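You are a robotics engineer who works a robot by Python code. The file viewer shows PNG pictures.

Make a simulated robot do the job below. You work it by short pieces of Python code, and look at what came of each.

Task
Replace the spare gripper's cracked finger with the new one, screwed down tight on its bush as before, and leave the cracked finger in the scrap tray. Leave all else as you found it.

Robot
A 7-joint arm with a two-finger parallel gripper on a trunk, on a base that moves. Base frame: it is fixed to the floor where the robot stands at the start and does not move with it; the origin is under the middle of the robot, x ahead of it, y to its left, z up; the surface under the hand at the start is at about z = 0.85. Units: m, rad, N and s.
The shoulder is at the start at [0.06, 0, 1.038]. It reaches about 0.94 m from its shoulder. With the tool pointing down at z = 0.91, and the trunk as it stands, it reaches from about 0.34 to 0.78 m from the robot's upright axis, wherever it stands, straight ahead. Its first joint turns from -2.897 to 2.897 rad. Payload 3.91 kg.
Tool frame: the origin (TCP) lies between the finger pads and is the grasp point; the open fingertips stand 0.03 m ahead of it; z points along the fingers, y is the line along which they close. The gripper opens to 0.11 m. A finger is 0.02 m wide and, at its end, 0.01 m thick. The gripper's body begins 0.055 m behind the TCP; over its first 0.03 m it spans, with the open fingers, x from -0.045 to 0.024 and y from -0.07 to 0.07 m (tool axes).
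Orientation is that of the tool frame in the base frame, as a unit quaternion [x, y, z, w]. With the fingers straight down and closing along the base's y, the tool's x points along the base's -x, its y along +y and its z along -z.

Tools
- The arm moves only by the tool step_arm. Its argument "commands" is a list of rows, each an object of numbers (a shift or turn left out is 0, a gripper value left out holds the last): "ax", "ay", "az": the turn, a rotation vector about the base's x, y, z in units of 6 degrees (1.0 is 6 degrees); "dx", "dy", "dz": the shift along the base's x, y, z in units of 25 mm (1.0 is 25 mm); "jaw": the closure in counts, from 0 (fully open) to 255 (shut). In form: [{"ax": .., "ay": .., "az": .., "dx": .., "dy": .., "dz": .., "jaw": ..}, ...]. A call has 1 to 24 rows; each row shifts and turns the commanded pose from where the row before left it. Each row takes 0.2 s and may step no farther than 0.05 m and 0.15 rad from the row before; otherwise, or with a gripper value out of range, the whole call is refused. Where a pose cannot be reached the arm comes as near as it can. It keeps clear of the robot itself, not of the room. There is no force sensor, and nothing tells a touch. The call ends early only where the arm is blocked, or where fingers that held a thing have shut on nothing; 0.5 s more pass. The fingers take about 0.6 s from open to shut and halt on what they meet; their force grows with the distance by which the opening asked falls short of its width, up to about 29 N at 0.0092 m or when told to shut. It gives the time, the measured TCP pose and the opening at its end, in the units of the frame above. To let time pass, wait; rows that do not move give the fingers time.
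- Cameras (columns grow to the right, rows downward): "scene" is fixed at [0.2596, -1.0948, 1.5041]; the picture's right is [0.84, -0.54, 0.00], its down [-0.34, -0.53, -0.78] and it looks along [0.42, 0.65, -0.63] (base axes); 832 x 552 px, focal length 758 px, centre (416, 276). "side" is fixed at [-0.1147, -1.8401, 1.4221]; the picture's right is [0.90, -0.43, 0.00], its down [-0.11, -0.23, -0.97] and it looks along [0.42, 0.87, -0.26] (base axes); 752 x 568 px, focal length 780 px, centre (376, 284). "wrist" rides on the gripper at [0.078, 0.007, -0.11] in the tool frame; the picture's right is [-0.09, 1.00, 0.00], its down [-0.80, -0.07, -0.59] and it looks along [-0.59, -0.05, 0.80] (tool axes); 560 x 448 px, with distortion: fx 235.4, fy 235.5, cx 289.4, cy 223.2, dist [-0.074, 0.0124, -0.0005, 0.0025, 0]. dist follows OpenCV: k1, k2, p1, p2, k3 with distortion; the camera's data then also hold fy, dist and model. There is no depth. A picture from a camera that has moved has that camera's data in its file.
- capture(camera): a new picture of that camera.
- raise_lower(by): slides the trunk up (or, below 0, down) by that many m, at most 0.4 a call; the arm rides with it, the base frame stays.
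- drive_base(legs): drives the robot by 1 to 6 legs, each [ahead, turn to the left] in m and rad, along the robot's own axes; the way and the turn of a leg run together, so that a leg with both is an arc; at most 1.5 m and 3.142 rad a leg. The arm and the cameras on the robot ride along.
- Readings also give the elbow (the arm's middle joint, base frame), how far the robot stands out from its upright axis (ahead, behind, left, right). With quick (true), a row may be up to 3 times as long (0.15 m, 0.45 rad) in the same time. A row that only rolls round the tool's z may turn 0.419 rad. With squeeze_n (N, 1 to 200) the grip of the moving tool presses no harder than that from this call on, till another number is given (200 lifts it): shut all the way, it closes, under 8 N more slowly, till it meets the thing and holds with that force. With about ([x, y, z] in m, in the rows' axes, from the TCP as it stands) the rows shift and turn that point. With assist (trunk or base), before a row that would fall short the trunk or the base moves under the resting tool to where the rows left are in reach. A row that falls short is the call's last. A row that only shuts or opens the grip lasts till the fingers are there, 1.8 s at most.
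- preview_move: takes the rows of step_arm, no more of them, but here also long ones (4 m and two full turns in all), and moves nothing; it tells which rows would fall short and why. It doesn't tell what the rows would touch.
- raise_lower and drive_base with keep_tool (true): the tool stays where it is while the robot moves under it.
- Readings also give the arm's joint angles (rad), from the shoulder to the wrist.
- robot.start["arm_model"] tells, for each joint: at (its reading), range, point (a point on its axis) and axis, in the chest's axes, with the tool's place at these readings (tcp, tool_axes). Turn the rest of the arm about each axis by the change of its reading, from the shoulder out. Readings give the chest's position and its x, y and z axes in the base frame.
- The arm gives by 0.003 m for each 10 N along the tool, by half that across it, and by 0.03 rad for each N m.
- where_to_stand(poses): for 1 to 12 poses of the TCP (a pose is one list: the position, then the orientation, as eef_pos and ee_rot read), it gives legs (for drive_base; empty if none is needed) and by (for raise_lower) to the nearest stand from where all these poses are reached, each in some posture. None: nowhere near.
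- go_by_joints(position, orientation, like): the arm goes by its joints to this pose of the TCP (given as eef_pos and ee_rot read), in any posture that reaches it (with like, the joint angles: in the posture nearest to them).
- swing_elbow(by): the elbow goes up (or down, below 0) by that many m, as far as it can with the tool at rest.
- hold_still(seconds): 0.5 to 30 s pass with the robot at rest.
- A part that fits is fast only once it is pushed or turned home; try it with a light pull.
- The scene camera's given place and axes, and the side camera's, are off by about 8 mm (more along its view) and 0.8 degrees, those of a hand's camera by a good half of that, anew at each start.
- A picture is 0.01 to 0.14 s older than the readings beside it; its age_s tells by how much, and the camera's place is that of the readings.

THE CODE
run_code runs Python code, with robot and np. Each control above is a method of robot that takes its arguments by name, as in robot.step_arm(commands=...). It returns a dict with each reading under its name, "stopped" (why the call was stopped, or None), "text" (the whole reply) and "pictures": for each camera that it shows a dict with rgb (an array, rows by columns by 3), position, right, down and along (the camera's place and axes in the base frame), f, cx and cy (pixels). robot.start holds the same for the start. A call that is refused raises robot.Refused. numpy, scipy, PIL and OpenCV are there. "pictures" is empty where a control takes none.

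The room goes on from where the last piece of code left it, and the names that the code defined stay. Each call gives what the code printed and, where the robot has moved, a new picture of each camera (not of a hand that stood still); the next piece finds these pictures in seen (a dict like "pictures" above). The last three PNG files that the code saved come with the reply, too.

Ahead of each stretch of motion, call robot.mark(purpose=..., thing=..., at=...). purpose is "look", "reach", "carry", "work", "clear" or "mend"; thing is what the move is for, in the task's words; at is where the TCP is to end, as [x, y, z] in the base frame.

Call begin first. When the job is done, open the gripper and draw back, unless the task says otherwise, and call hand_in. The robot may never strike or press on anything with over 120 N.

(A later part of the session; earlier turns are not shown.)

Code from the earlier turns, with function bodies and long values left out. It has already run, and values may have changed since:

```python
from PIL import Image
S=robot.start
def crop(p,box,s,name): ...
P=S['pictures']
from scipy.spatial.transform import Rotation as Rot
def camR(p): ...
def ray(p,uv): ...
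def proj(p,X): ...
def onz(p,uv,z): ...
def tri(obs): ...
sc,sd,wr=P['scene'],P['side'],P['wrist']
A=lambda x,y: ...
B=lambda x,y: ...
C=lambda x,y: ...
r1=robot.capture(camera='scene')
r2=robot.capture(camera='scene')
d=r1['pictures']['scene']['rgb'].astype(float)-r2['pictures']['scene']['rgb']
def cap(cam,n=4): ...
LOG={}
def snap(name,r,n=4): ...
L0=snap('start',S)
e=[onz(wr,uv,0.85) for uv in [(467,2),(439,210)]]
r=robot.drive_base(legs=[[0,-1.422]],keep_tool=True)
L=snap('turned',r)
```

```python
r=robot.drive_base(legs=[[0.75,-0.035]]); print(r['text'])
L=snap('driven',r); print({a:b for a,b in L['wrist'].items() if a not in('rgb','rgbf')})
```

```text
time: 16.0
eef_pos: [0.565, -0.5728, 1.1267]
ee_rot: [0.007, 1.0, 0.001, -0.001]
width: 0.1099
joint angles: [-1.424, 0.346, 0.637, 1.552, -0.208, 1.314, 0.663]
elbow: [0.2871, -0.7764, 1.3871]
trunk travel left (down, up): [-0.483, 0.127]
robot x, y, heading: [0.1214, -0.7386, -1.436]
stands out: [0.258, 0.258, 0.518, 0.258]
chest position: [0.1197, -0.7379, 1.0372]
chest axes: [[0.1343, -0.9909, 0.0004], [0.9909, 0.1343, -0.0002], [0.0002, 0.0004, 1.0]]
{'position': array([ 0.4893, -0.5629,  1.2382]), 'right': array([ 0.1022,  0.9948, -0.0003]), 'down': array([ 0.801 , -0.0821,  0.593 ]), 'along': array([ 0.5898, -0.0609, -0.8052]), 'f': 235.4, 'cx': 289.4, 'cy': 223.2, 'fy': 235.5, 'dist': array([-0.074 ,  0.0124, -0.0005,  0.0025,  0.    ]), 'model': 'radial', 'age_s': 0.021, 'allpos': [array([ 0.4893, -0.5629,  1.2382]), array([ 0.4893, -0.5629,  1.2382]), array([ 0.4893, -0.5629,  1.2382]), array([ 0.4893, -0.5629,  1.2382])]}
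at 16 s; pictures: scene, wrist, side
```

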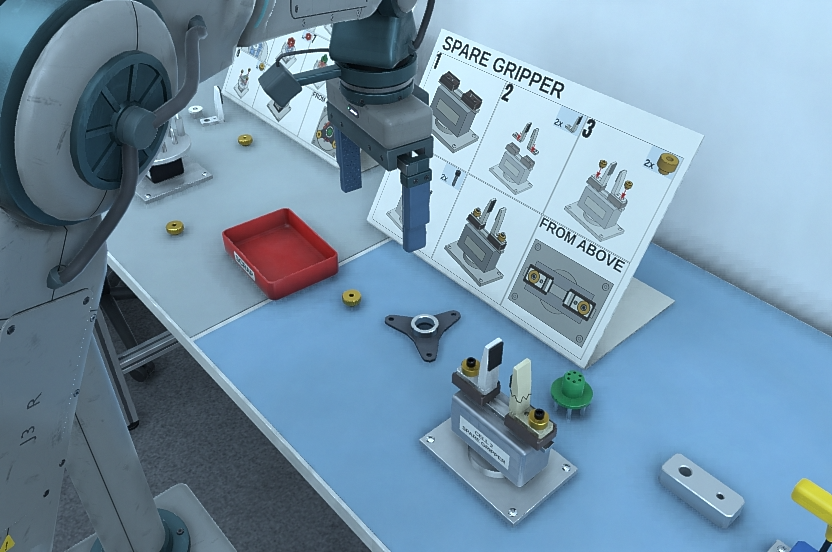

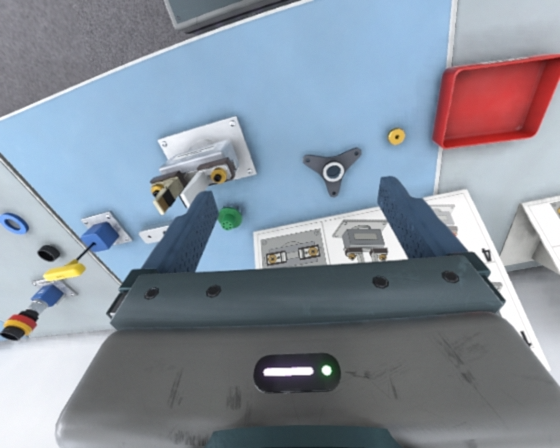

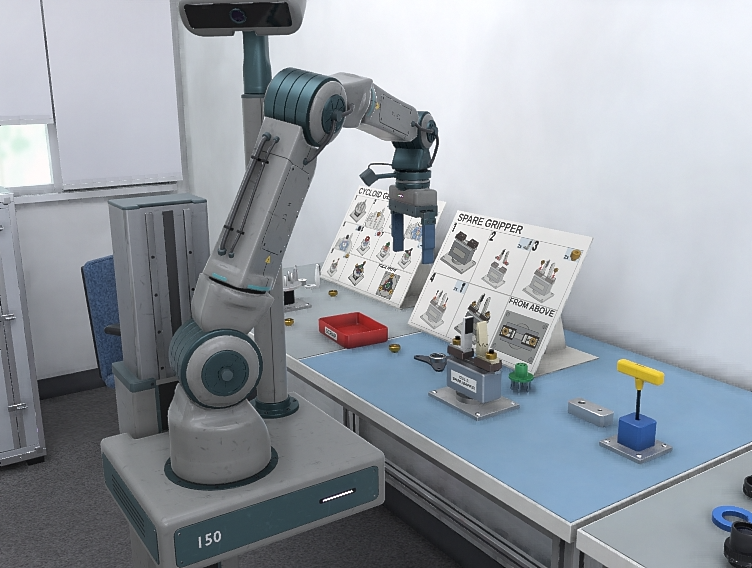

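```python
from PIL import ImageDraw
def zoom(p,c,half,s,name=None,gain=1.0,gamma=1.0,pts=None,lines=None,grid=True,interp=Image.BICUBIC):
    if np.isscalar(half): half=(half,half)
    x0,y0=int(round(c[0]-half[0])),int(round(c[1]-half[1])); x1,y1=x0+2*half[0],y0+2*half[1]
    a=p['rgbf'] if 'rgbf' in p else p['rgb'].astype(np.float32)
    a=np.clip(255*(np.clip(a*gain,0,255)/255)**gamma,0,255).astype(np.uint8)
    im=Image.fromarray(a).crop((x0,y0,x1,y1)).resize((2*half[0]*s,2*half[1]*s),interp)
    d=ImageDraw.Draw(im)
    if grid:
        st=10 if s>=6 else 20
        for x in range(x0,x1):
            if x%st==0: d.line([((x-x0)*s,0),((x-x0)*s,8)],fill=(255,0,0)); d.text(((x-x0)*s+2,8),str(x),fill=(255,0,0))
        for y in range(y0,y1):
            if y%st==0: d.line([(0,(y-y0)*s),(8,(y-y0)*s)],fill=(255,0,0)); d.text((10,(y-y0)*s-5),str(y),fill=(255,0,0))
        for x in range(x0,x1):
            for y in range(y0,y1):
                if x%st==0 and y%st==0: d.rectangle([(x-x0)*s-1,(y-y0)*s-1,(x-x0)*s,(y-y0)*s],fill=(255,0,0))
    if pts is not None:
        for q in pts:
            X,Y=(q[0]-x0)*s,(q[1]-y0)*s; d.line([(X-5,Y),(X+5,Y)],fill=(255,0,255)); d.line([(X,Y-5),(X,Y+5)],fill=(255,0,255))
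    if lines is not None:
        for l in lines: d.line([((q[0]-x0)*s,(q[1]-y0)*s) for q in l],fill=(255,0,255))
    if name: im.save(name)
    return im
def sheet(ims,name,cols=None):
    cols=cols or len(ims); w=max(i.width for i in ims); h=max(i.height for i in ims); rows=-(-len(ims)//cols)
    o=Image.new('RGB',(w*cols,h*rows))
    for k,i in enumerate(ims): o.paste(i,((k%cols)*w,(k//cols)*h))
    o.save(name)
L=LOG['driven']
sheet([zoom(L['scene'],(539,417),16,20,gain=2.0,gamma=0.7),zoom(L['scene'],(471,365),16,20,gain=2.0,gamma=0.7)],'a.png')
zoom(L['scene'],(380,170),(70,90),8,'b.png')
zoom(L['wrist'],(150,200),(115,90),6,'c.png')
```

```text
at 16 s; pictures: a.png, b.png, c.png
```

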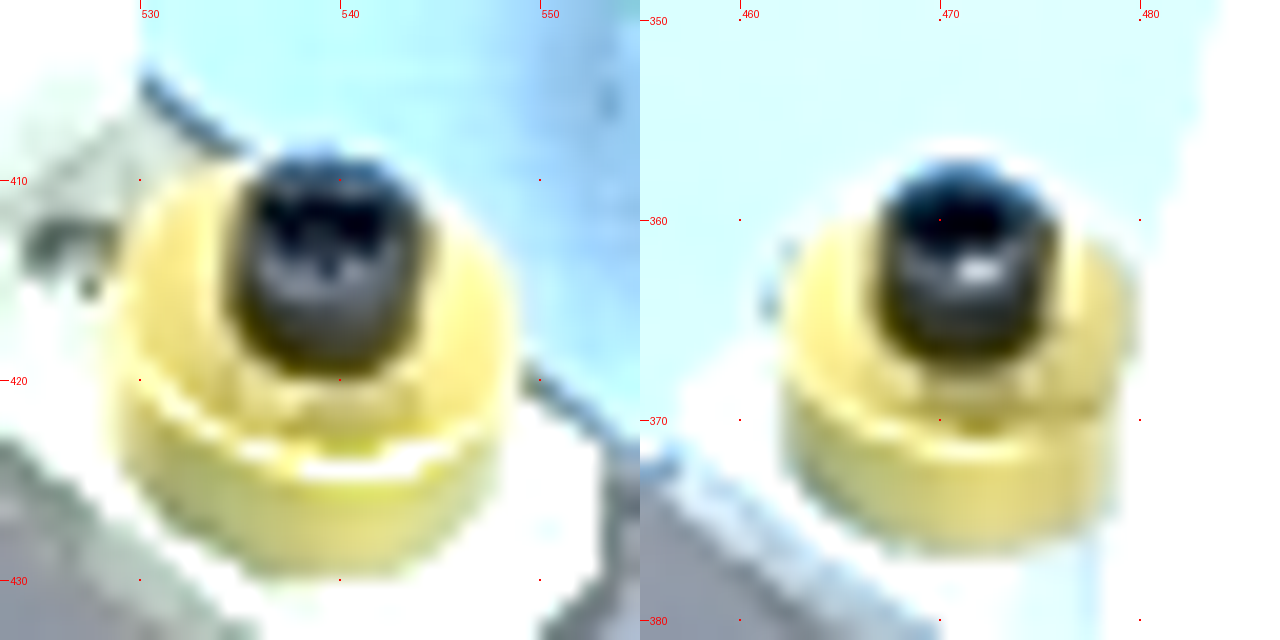

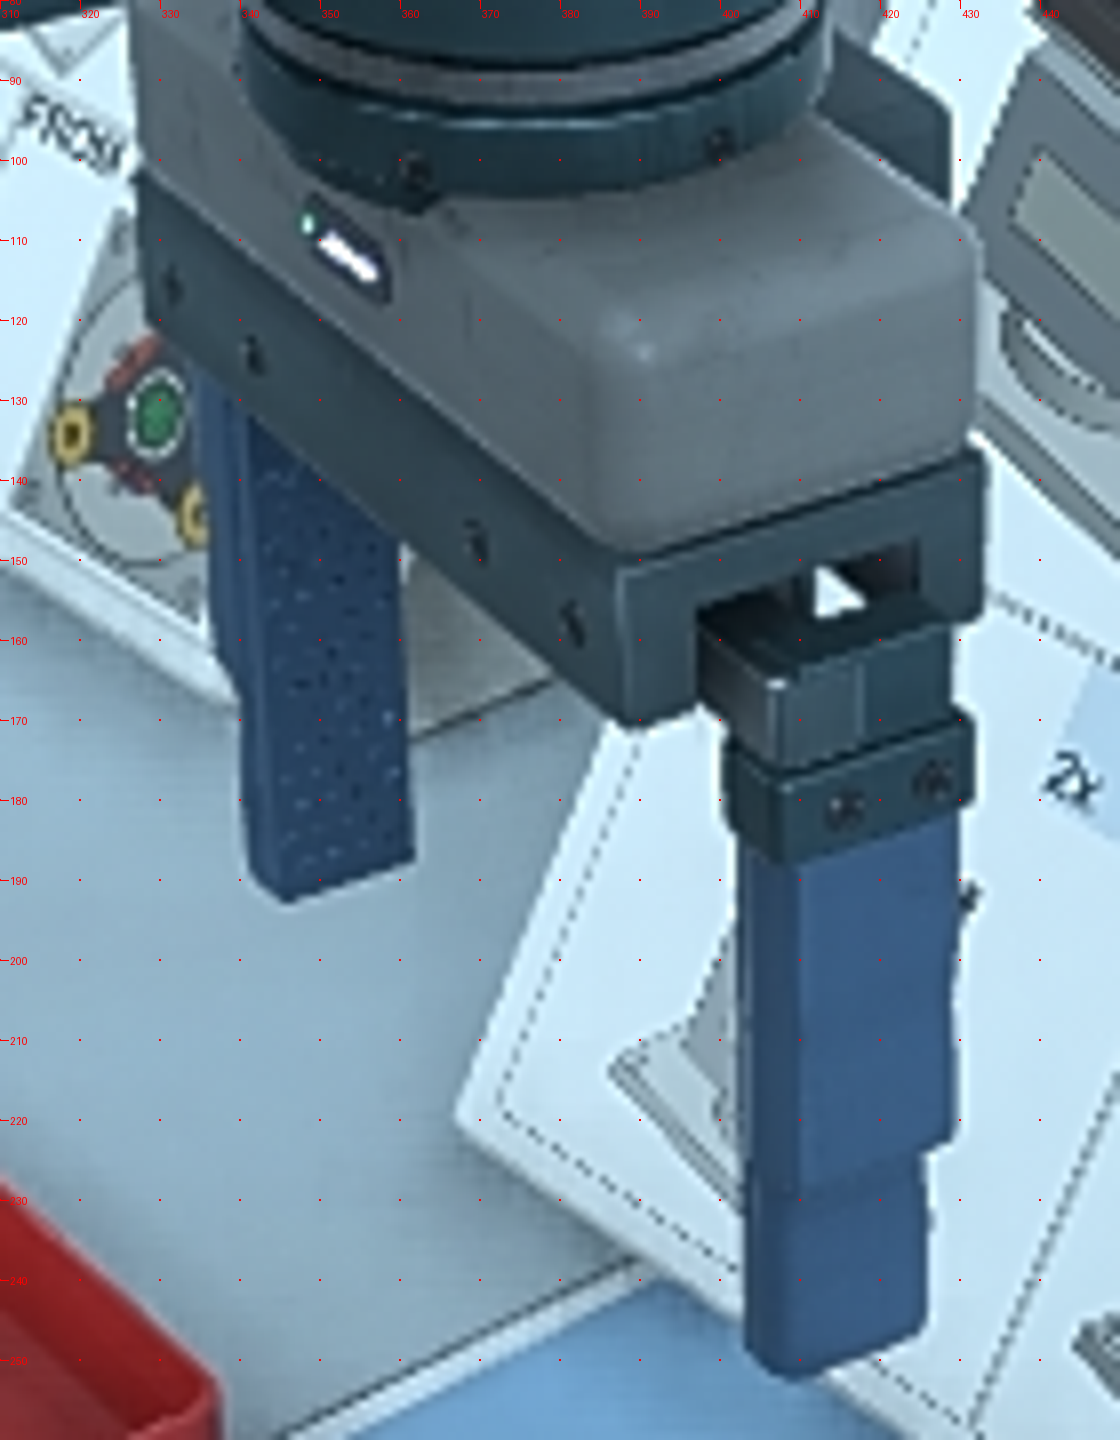

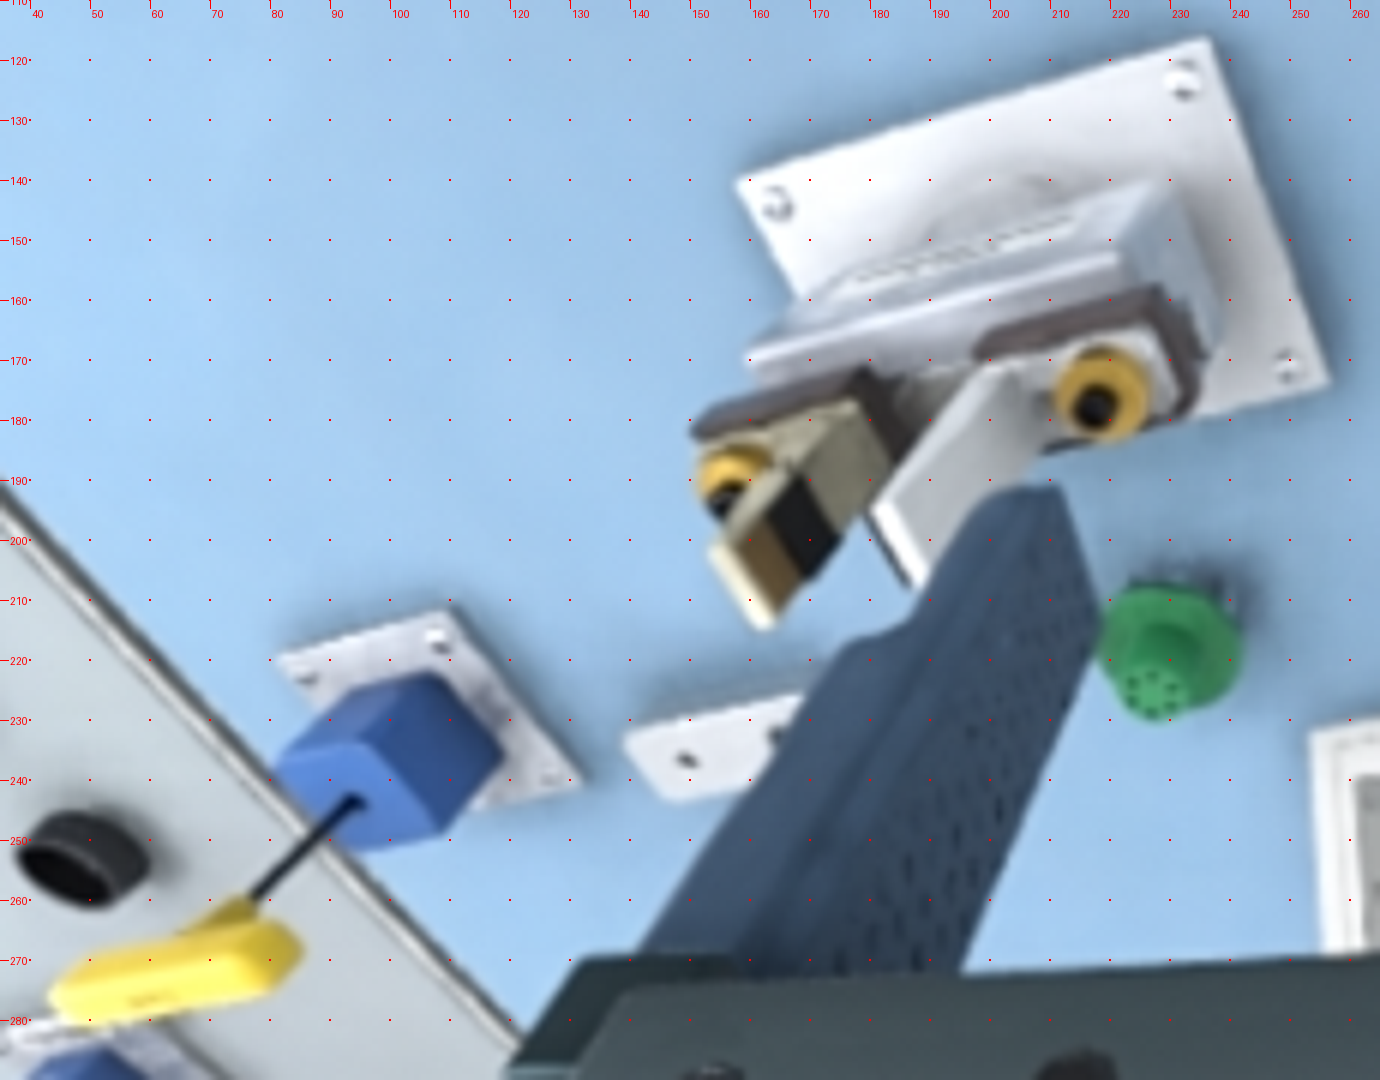

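```python
R0=Rot.from_quat([0,1,0,0])
def Ry(yaw): return Rot.from_rotvec([0,0,yaw])*R0
def yaw_of(q):
    x=Rot.from_quat(q).apply([1,0,0]); return np.arctan2(-x[1],-x[0])
CMD={'p':np.array(r['eef_pos']),'yaw':yaw_of(r['ee_rot']),'jaw':0}
def jawc(w): return float(np.clip(255*(1-w/0.11),0,255))
def plan(wps,vmax=0.04,wmax=0.135,jaw=None,blend=0.0,jawspan=(0,1),nmin=1):
    # wps: list of (x,y,z,yaw); eased timing along a polyline with rounded corners
    Q=np.array([[*CMD['p'],CMD['yaw']]]+[list(w) for w in wps],float)
    if blend>0 and len(Q)>2:
        out=[Q[0]]
        for i in range(1,len(Q)-1):
            a,b,c=Q[i-1],Q[i],Q[i+1]; la=np.linalg.norm((b-a)[:3]); lc=np.linalg.norm((c-b)[:3])
            p0=b+(a-b)*min(0.45,blend/max(la,1e-6)); p1=b+(c-b)*min(0.45,blend/max(lc,1e-6))
            for t in np.linspace(0,1,9): out.append((1-t)**2*p0+2*t*(1-t)*b+t*t*p1)
        out.append(Q[-1]); Q=np.array(out)
    d=np.diff(Q,axis=0); c=np.maximum(np.linalg.norm(d[:,:3],axis=1)/vmax,np.abs(d[:,3])/wmax)+1e-9; s=np.r_[0,np.cumsum(c)]
    if s[-1]<=1: n=nmin; w=np.ones(n)
    else:
        n=max(nmin,int(np.ceil(s[-1]+0.9))); w=np.ones(n); w[0]=w[-1]=0.55
    t=np.r_[0,np.cumsum(w)]/w.sum()*s[-1]
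    X=np.stack([np.interp(t,s,Q[:,k]) for k in range(4)],1); D=np.diff(X,axis=0)
    rows=[{'dx':float(e[0]/0.025),'dy':float(e[1]/0.025),'dz':float(e[2]/0.025),'az':float(np.degrees(e[3])/6)} for e in D]
    if jaw is not None: rows[min(len(rows)-1,int(jawspan[0]*len(rows)))]['jaw']=jaw
    return rows,X[-1]
def show(r):
    R=Rot.from_quat(r['ee_rot'])
    print('t',r['time'],'stop',r['stopped'],'pos',r['eef_pos'],'err mm',np.round(1000*(np.array(r['eef_pos'])-CMD['p']),1),'yaw %.3f (cmd %.3f)'%(yaw_of(r['ee_rot']),CMD['yaw']),'z-axis',R.apply([0,0,1])[:2],'w',r['width'],'q',r['joint angles'],'chest',r['chest position'])
def send(rows,**kw):
    global r
    for i in range(0,len(rows),24):
        ch=rows[i:i+24]
        r=robot.step_arm(commands=ch,**kw)
        for e in ch:
            CMD['p']=CMD['p']+0.025*np.array([e.get('dx',0),e.get('dy',0),e.get('dz',0)]); CMD['yaw']+=np.radians(6*e.get('az',0)); CMD['jaw']=e.get('jaw',CMD['jaw'])
        if r['stopped']: print('STOPPED',r['text']); break
    show(r); return r
def move(wps,kw={},**k): return send(plan(wps,**k)[0],**kw)
def snap(name,r_=None,n=4):
    LOG[name]={'r':{k:v for k,v in (r_ or r).items() if k!='pictures'},'cmd':{k:np.copy(v) for k,v in CMD.items()},**{c:cap(c,n) for c in ('scene','side','wrist')}}
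    return LOG[name]
rows,_=plan([(0.645,-0.765,1.08,-0.6),(0.74,-0.99,1.06,-1.42),(0.74,-0.99,1.0,-1.42),(0.74,-0.99,1.1,-1.42)],vmax=0.1,wmax=0.4)
print(robot.preview_move(commands=rows)['text'])
robot.mark(purpose='reach',thing='T-handle key',at=[0.735,-0.995,1.0])
move([(0.645,-0.765,1.08,-0.6)]); L=snap('w1')
```

```text
every row is in reach
t 17.9 stop None pos [0.6455, -0.7645, 1.082] err mm [0.5 0.5 2. ] yaw -0.603 (cmd -0.600) z-axis [-0.0007  0.0044] w 0.1099 q [-1.183, 0.417, 0.428, 1.543, -0.175, 1.22, 0.805] chest [0.1198, -0.7382, 1.0372]
at 18 s; pictures: scene, wrist, side
```

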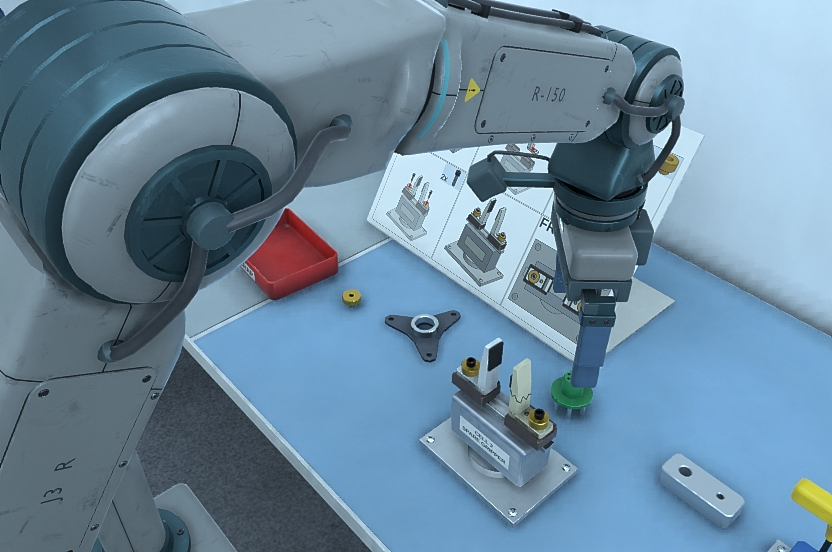

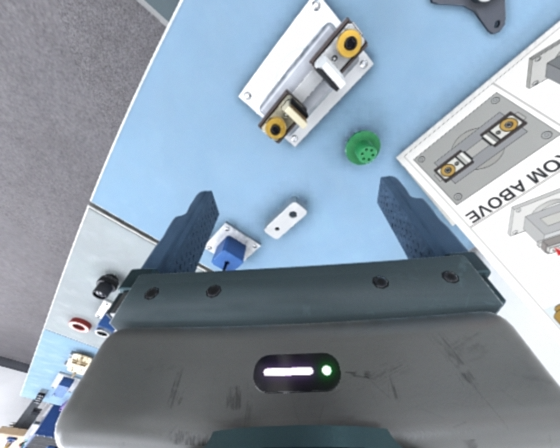

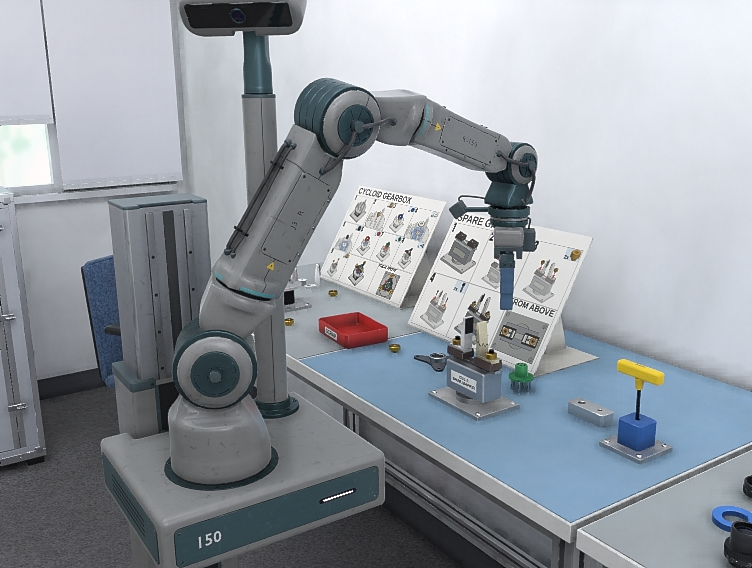

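```python
zoom(L['wrist'],(305,90),(85,90),8,'a.png')
zoom(L['wrist'],(260,225),(70,55),10,'b.png')
sheet([zoom(L['wrist'],(276,128),16,20,gain=2.0,gamma=0.8),zoom(L['wrist'],(350,43),16,20,gain=2.0,gamma=0.8)],'c.png')
for k in LOG:
    l=LOG[k]; R=Rot.from_quat(l['r']['ee_rot']); w=l['wrist']
    print(k,R.inv().apply(w['position']-l['r']['eef_pos']),(R.inv()*Rot.from_matrix(camR(w))).as_rotvec())
print(r['pictures'].keys())
```

```text
start [ 0.0761  0.0068 -0.11  ] [-0.482  -0.5278  1.5964]
turned [ 0.0774  0.0066 -0.1108] [-0.483  -0.5275  1.5964]
driven [ 0.0761  0.0091 -0.1113] [-0.4802 -0.5281  1.5965]
w1 [ 0.0748  0.0076 -0.1091] [-0.4835 -0.5247  1.5977]
dict_keys([])
at 18 s; pictures: a.png, b.png, c.png
```

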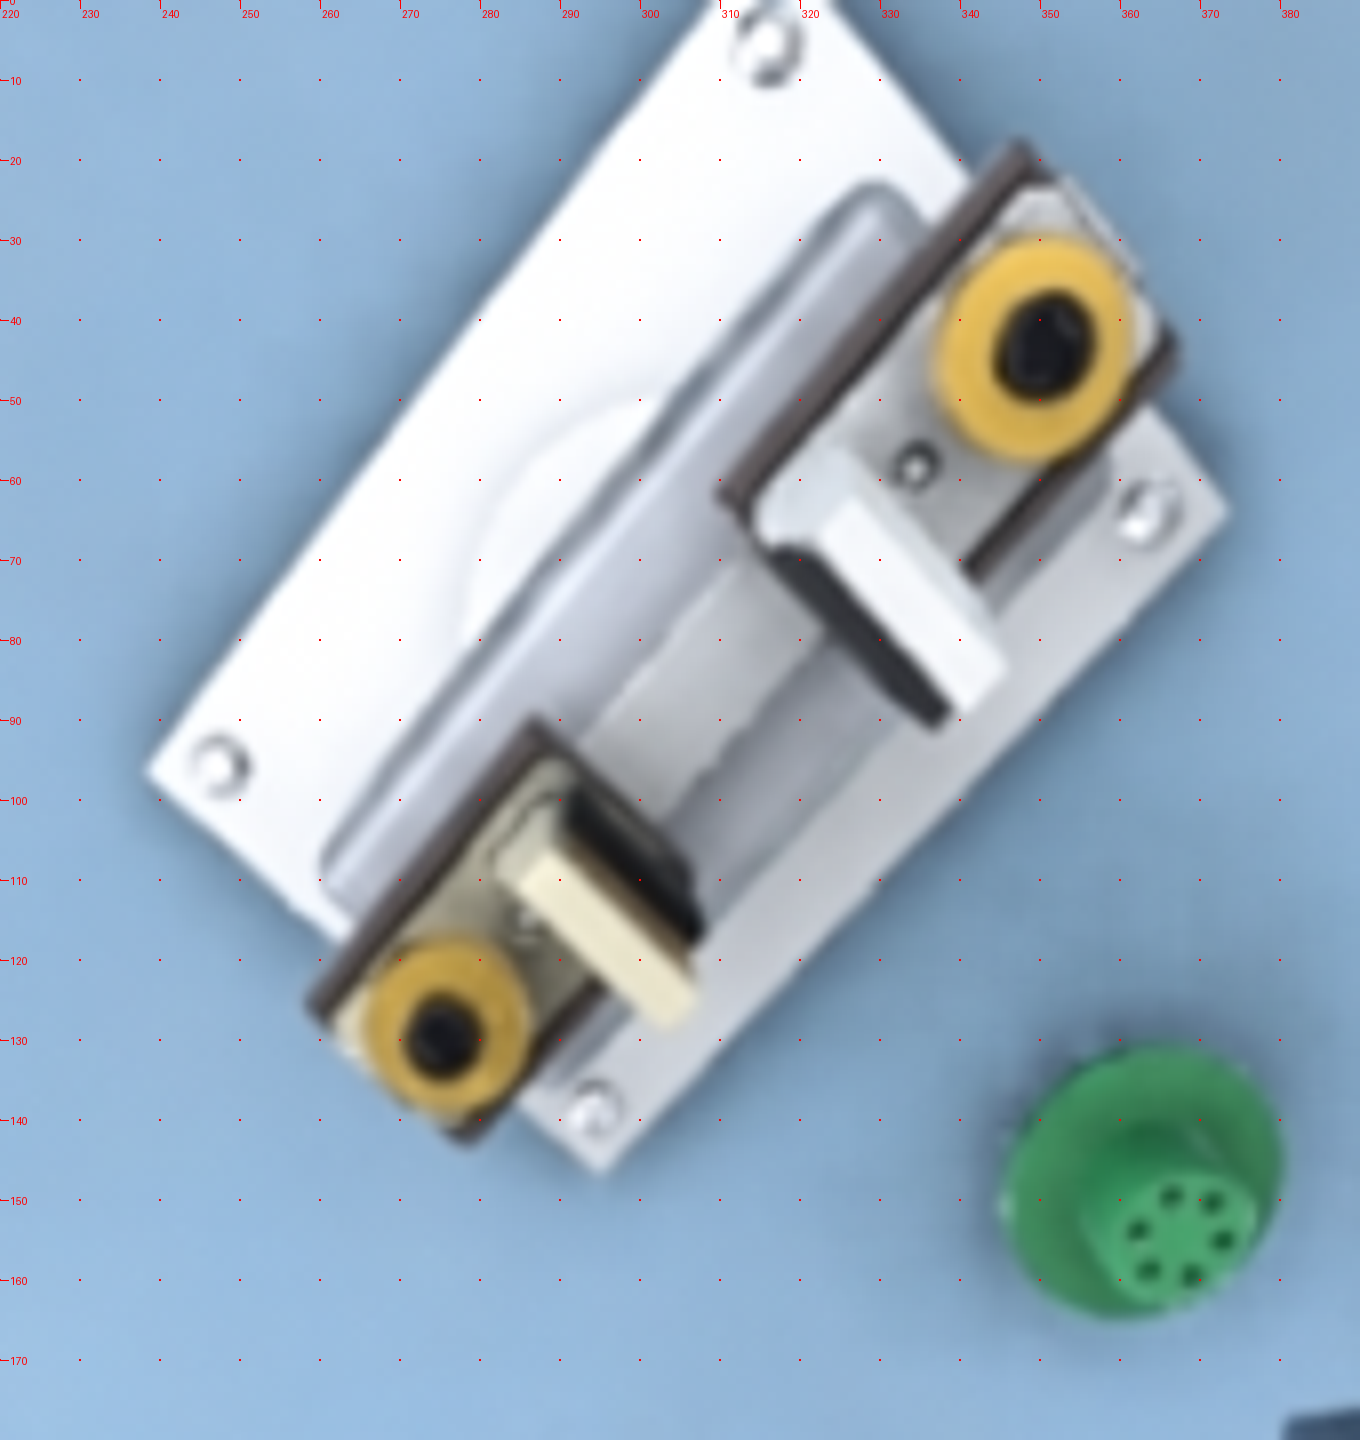

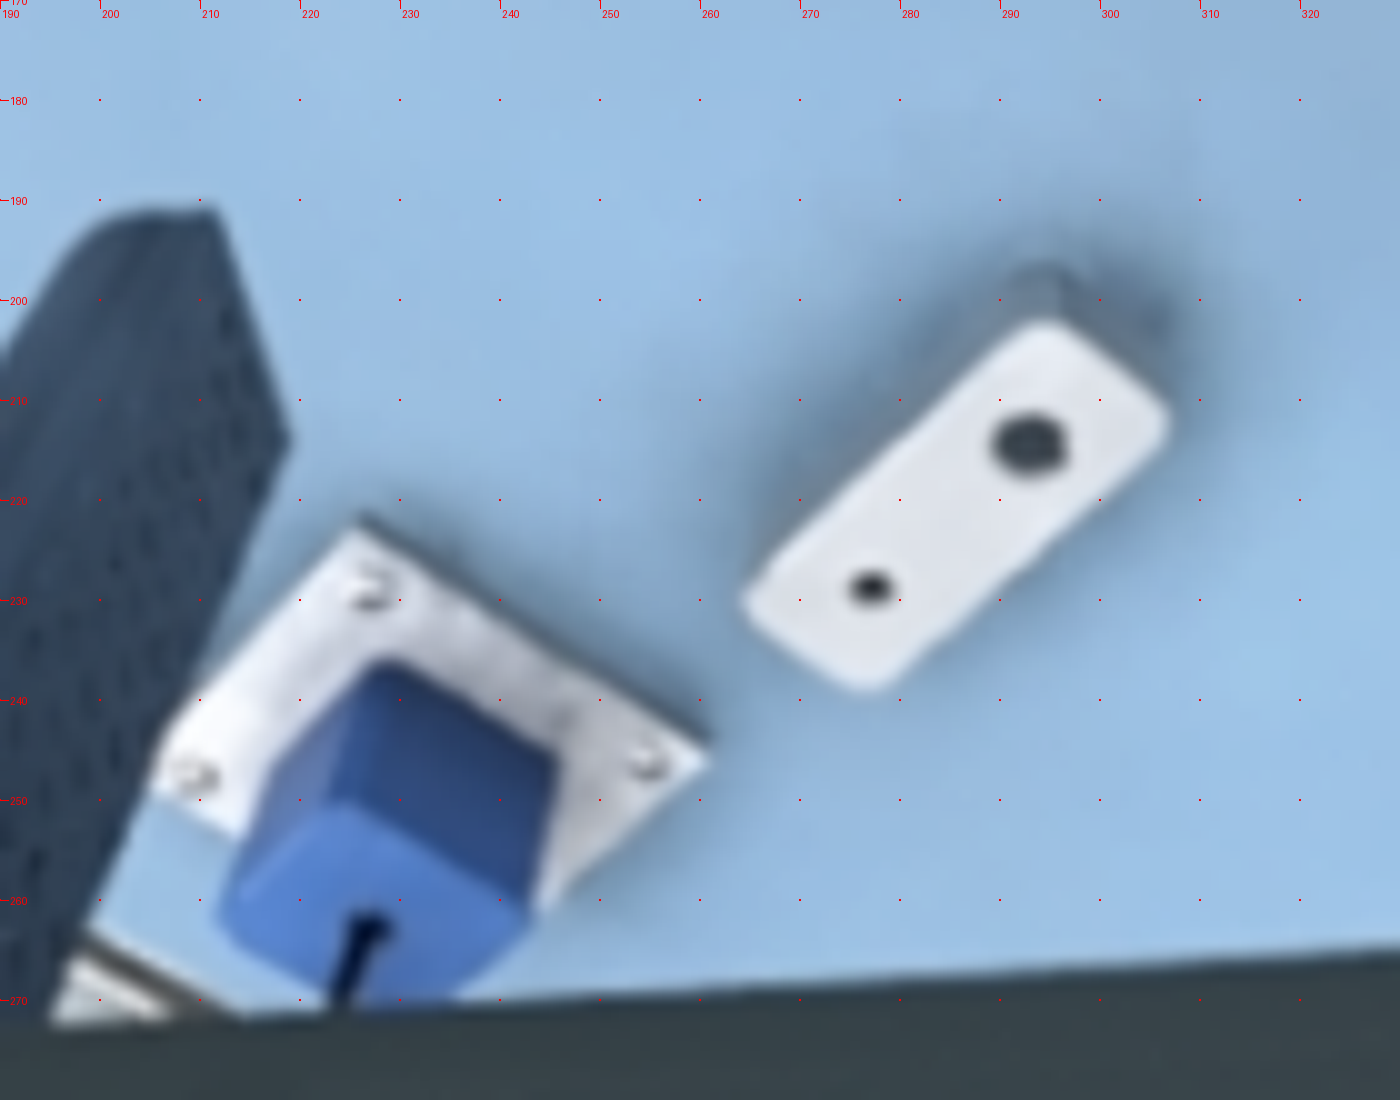

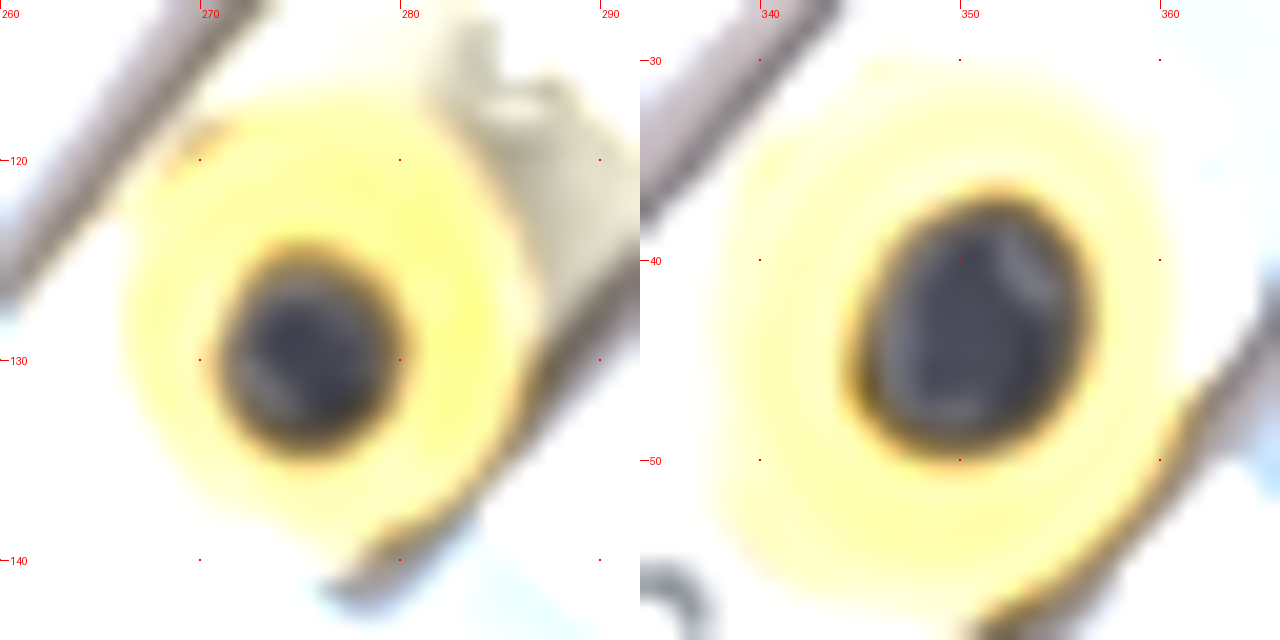

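```python
zoom(L0['scene'],(505,430),(95,100),8,'a.png')
zoom(L0['side'],(485,370),(60,60),12,'b.png')
zoom(L0['side'],(620,412),(60,60),12,'c.png')
```

```text
at 18 s; pictures: a.png, b.png, c.png
```

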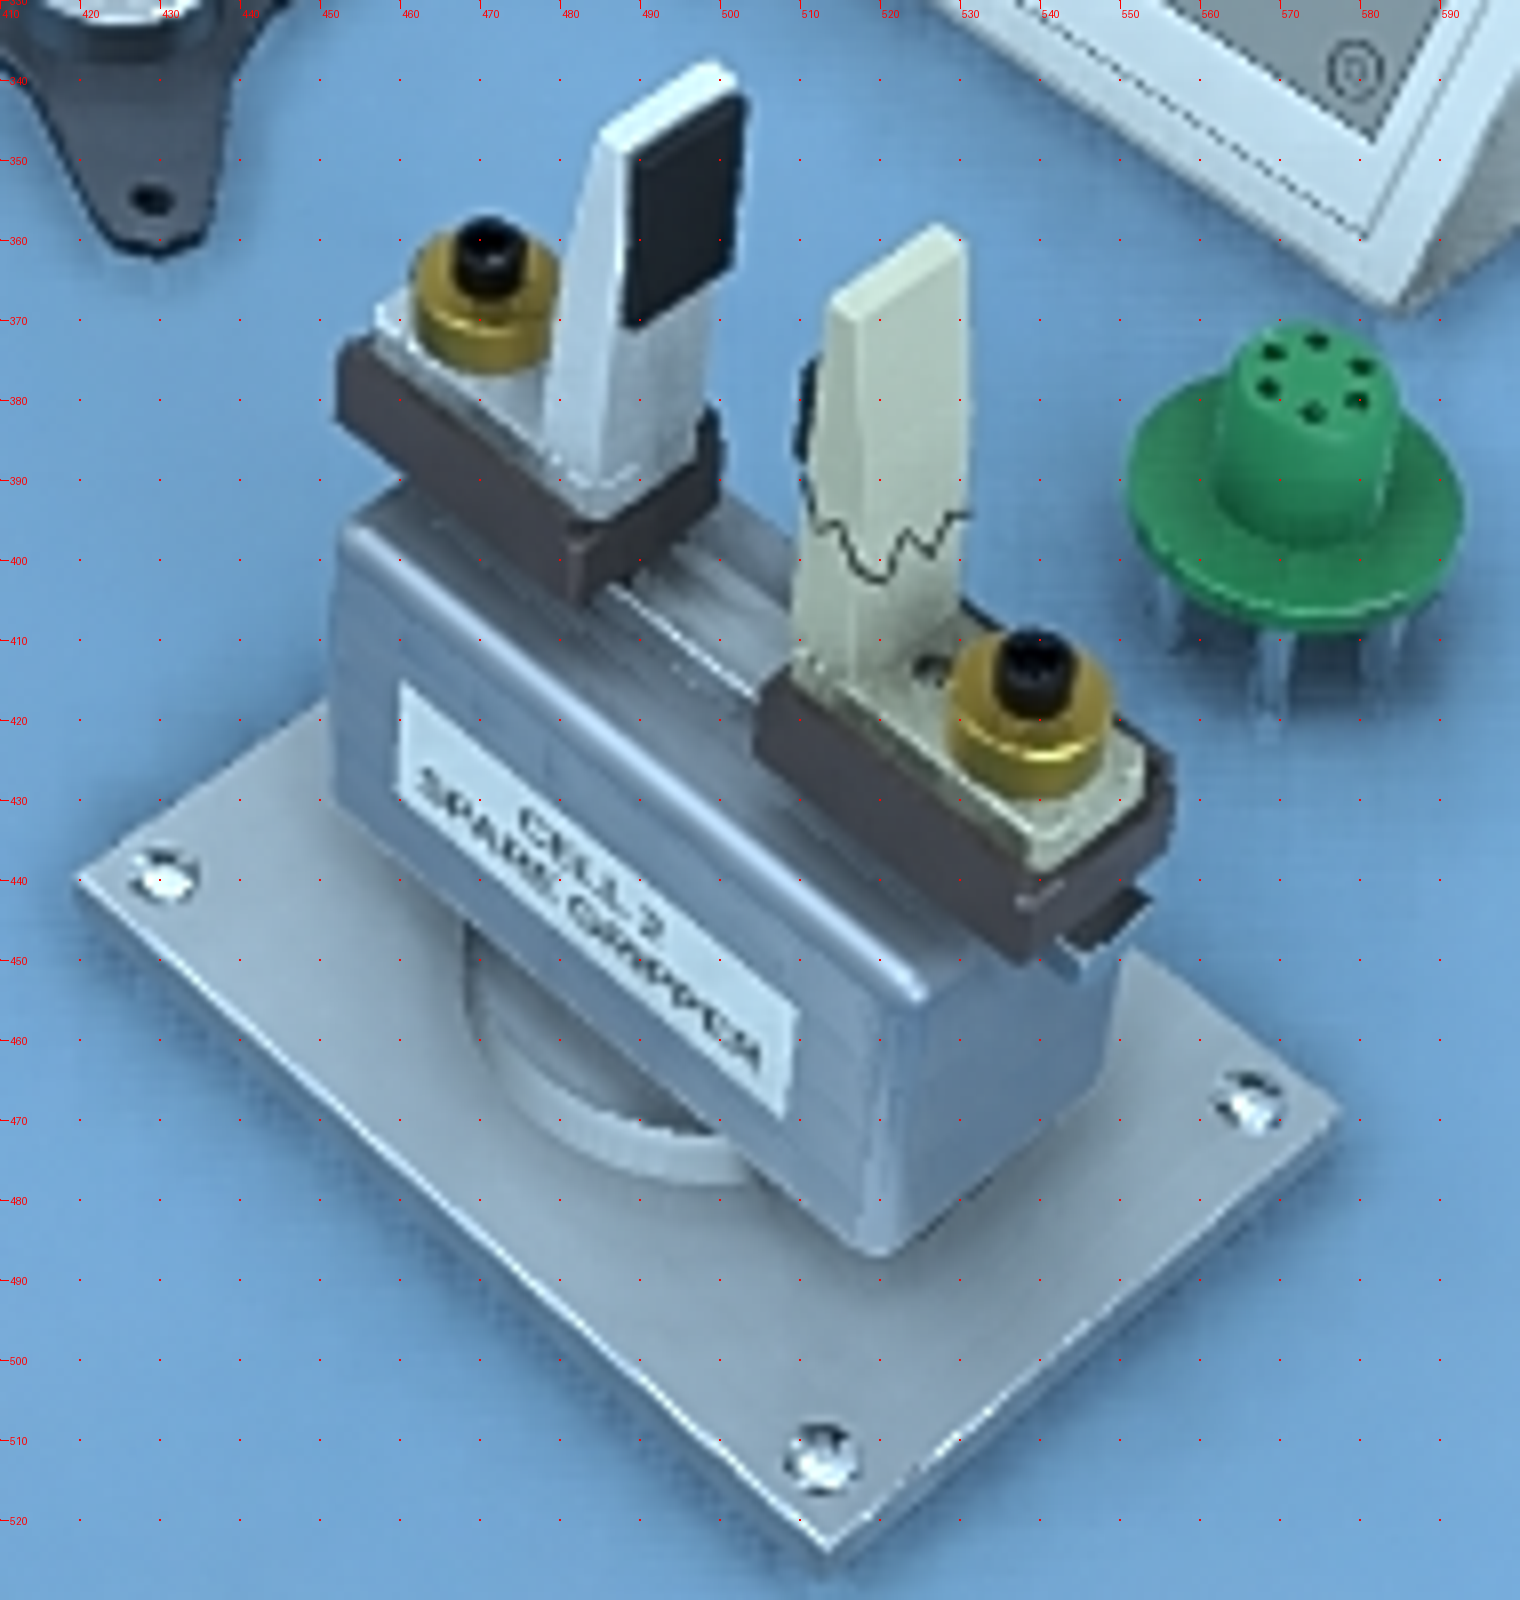

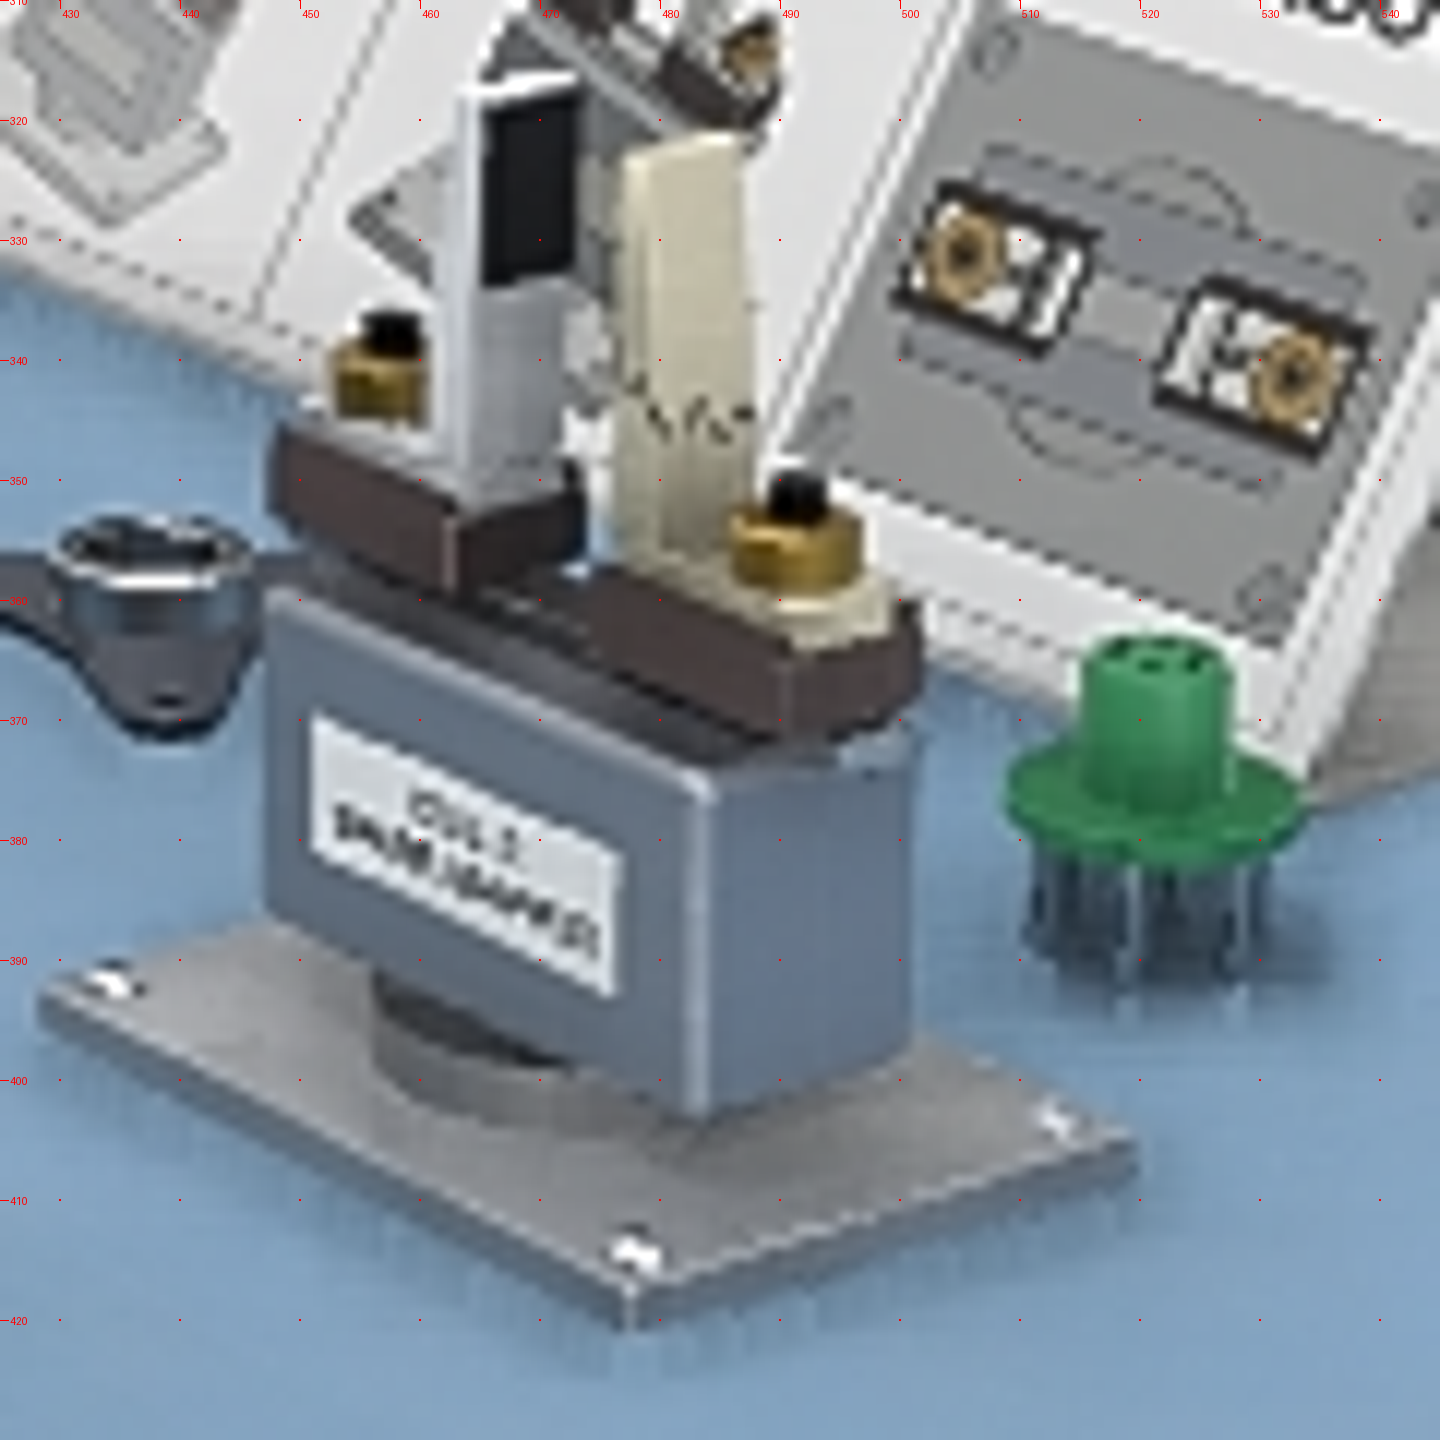

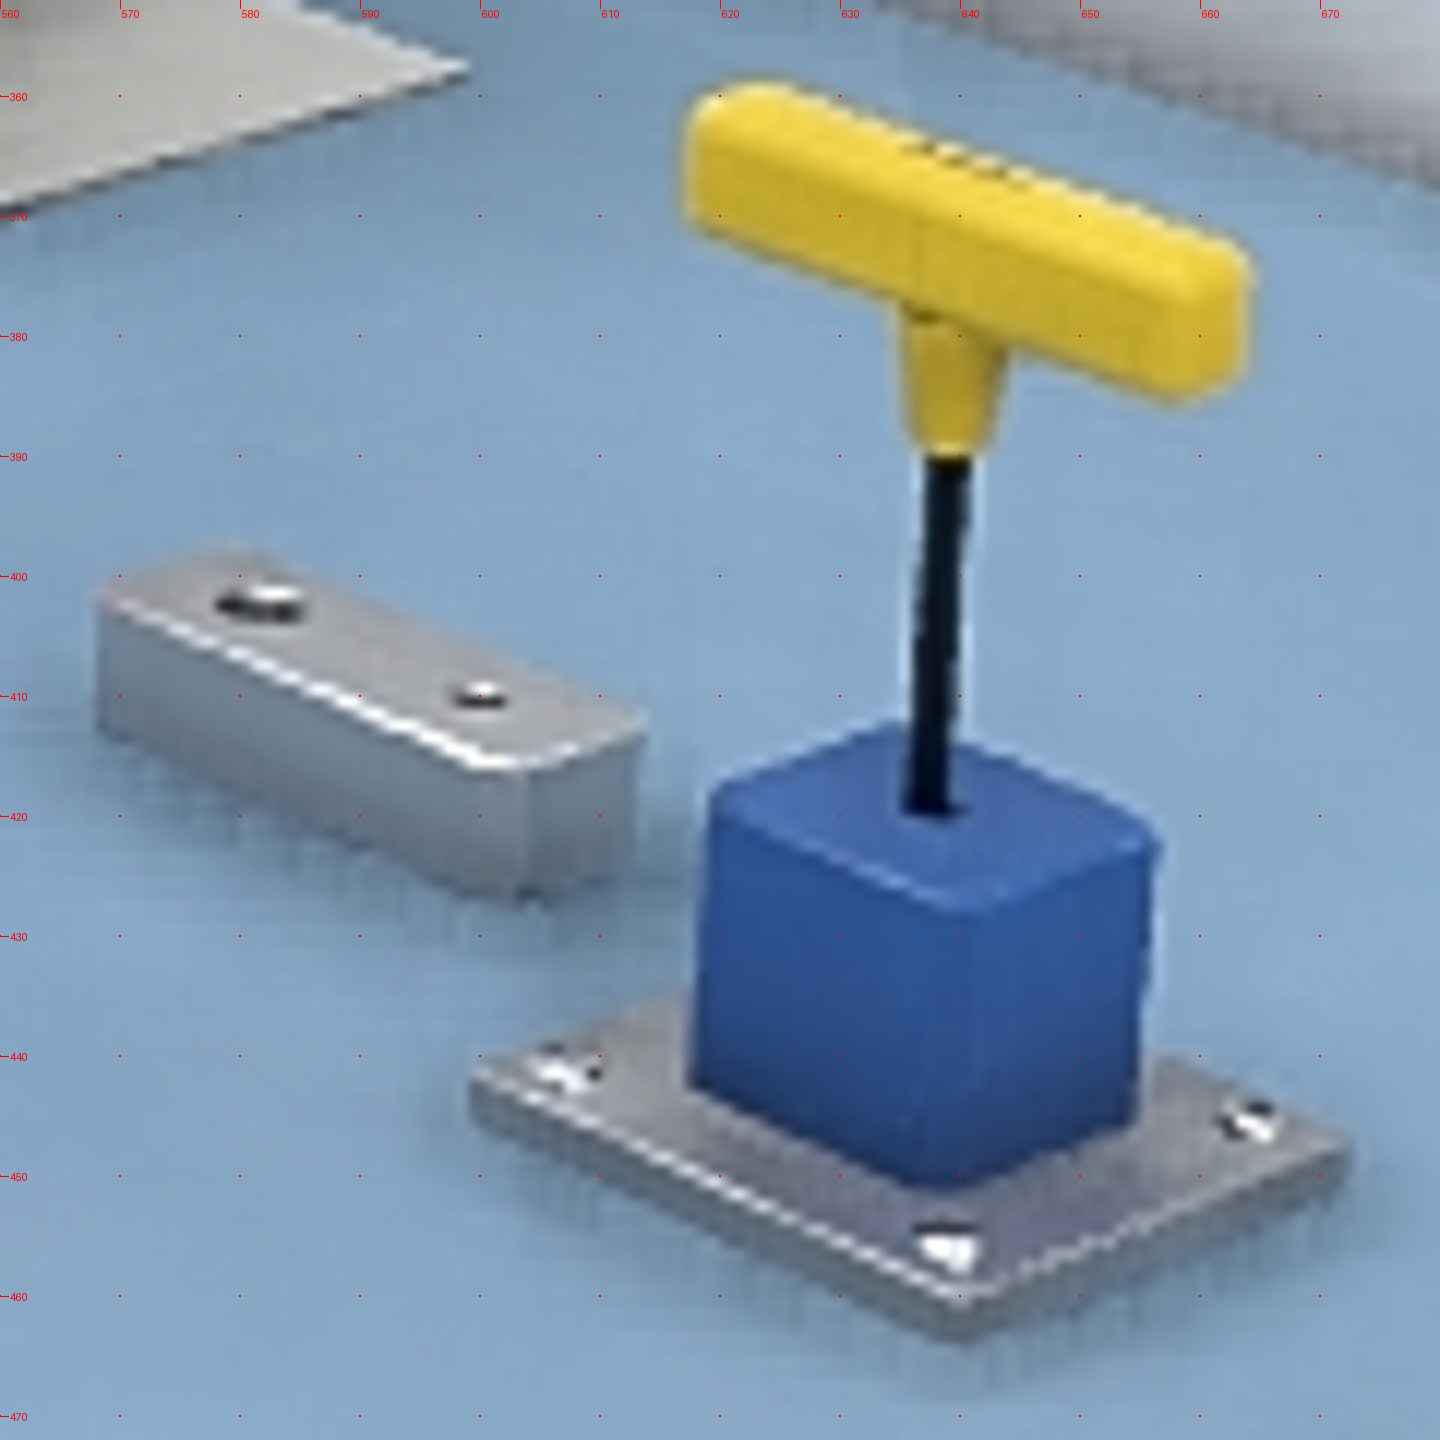

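```python
sheet([zoom(L['wrist'],(205,205),25,12),zoom(L['wrist'],(390,195),25,12),zoom(L['scene'],(590,370),25,12),zoom(L['side'],(507,292),25,12),zoom(LOG['driven']['side'],(413,245),25,12),zoom(L0['side'],(240,195),25,12)],'a.png',3)
sheet([zoom(L0['scene'],(423,335),42,8),zoom(LOG['driven']['wrist'],(333,172),42,8),zoom(L0['scene'],(703,490),42,8),zoom(L0['scene'],(790,510),42,8)],'b.png',2)
zoom(L['wrist'],(300,325),(165,65),5,'c.png')
```

```text
at 18 s; pictures: a.png, b.png, c.png
```

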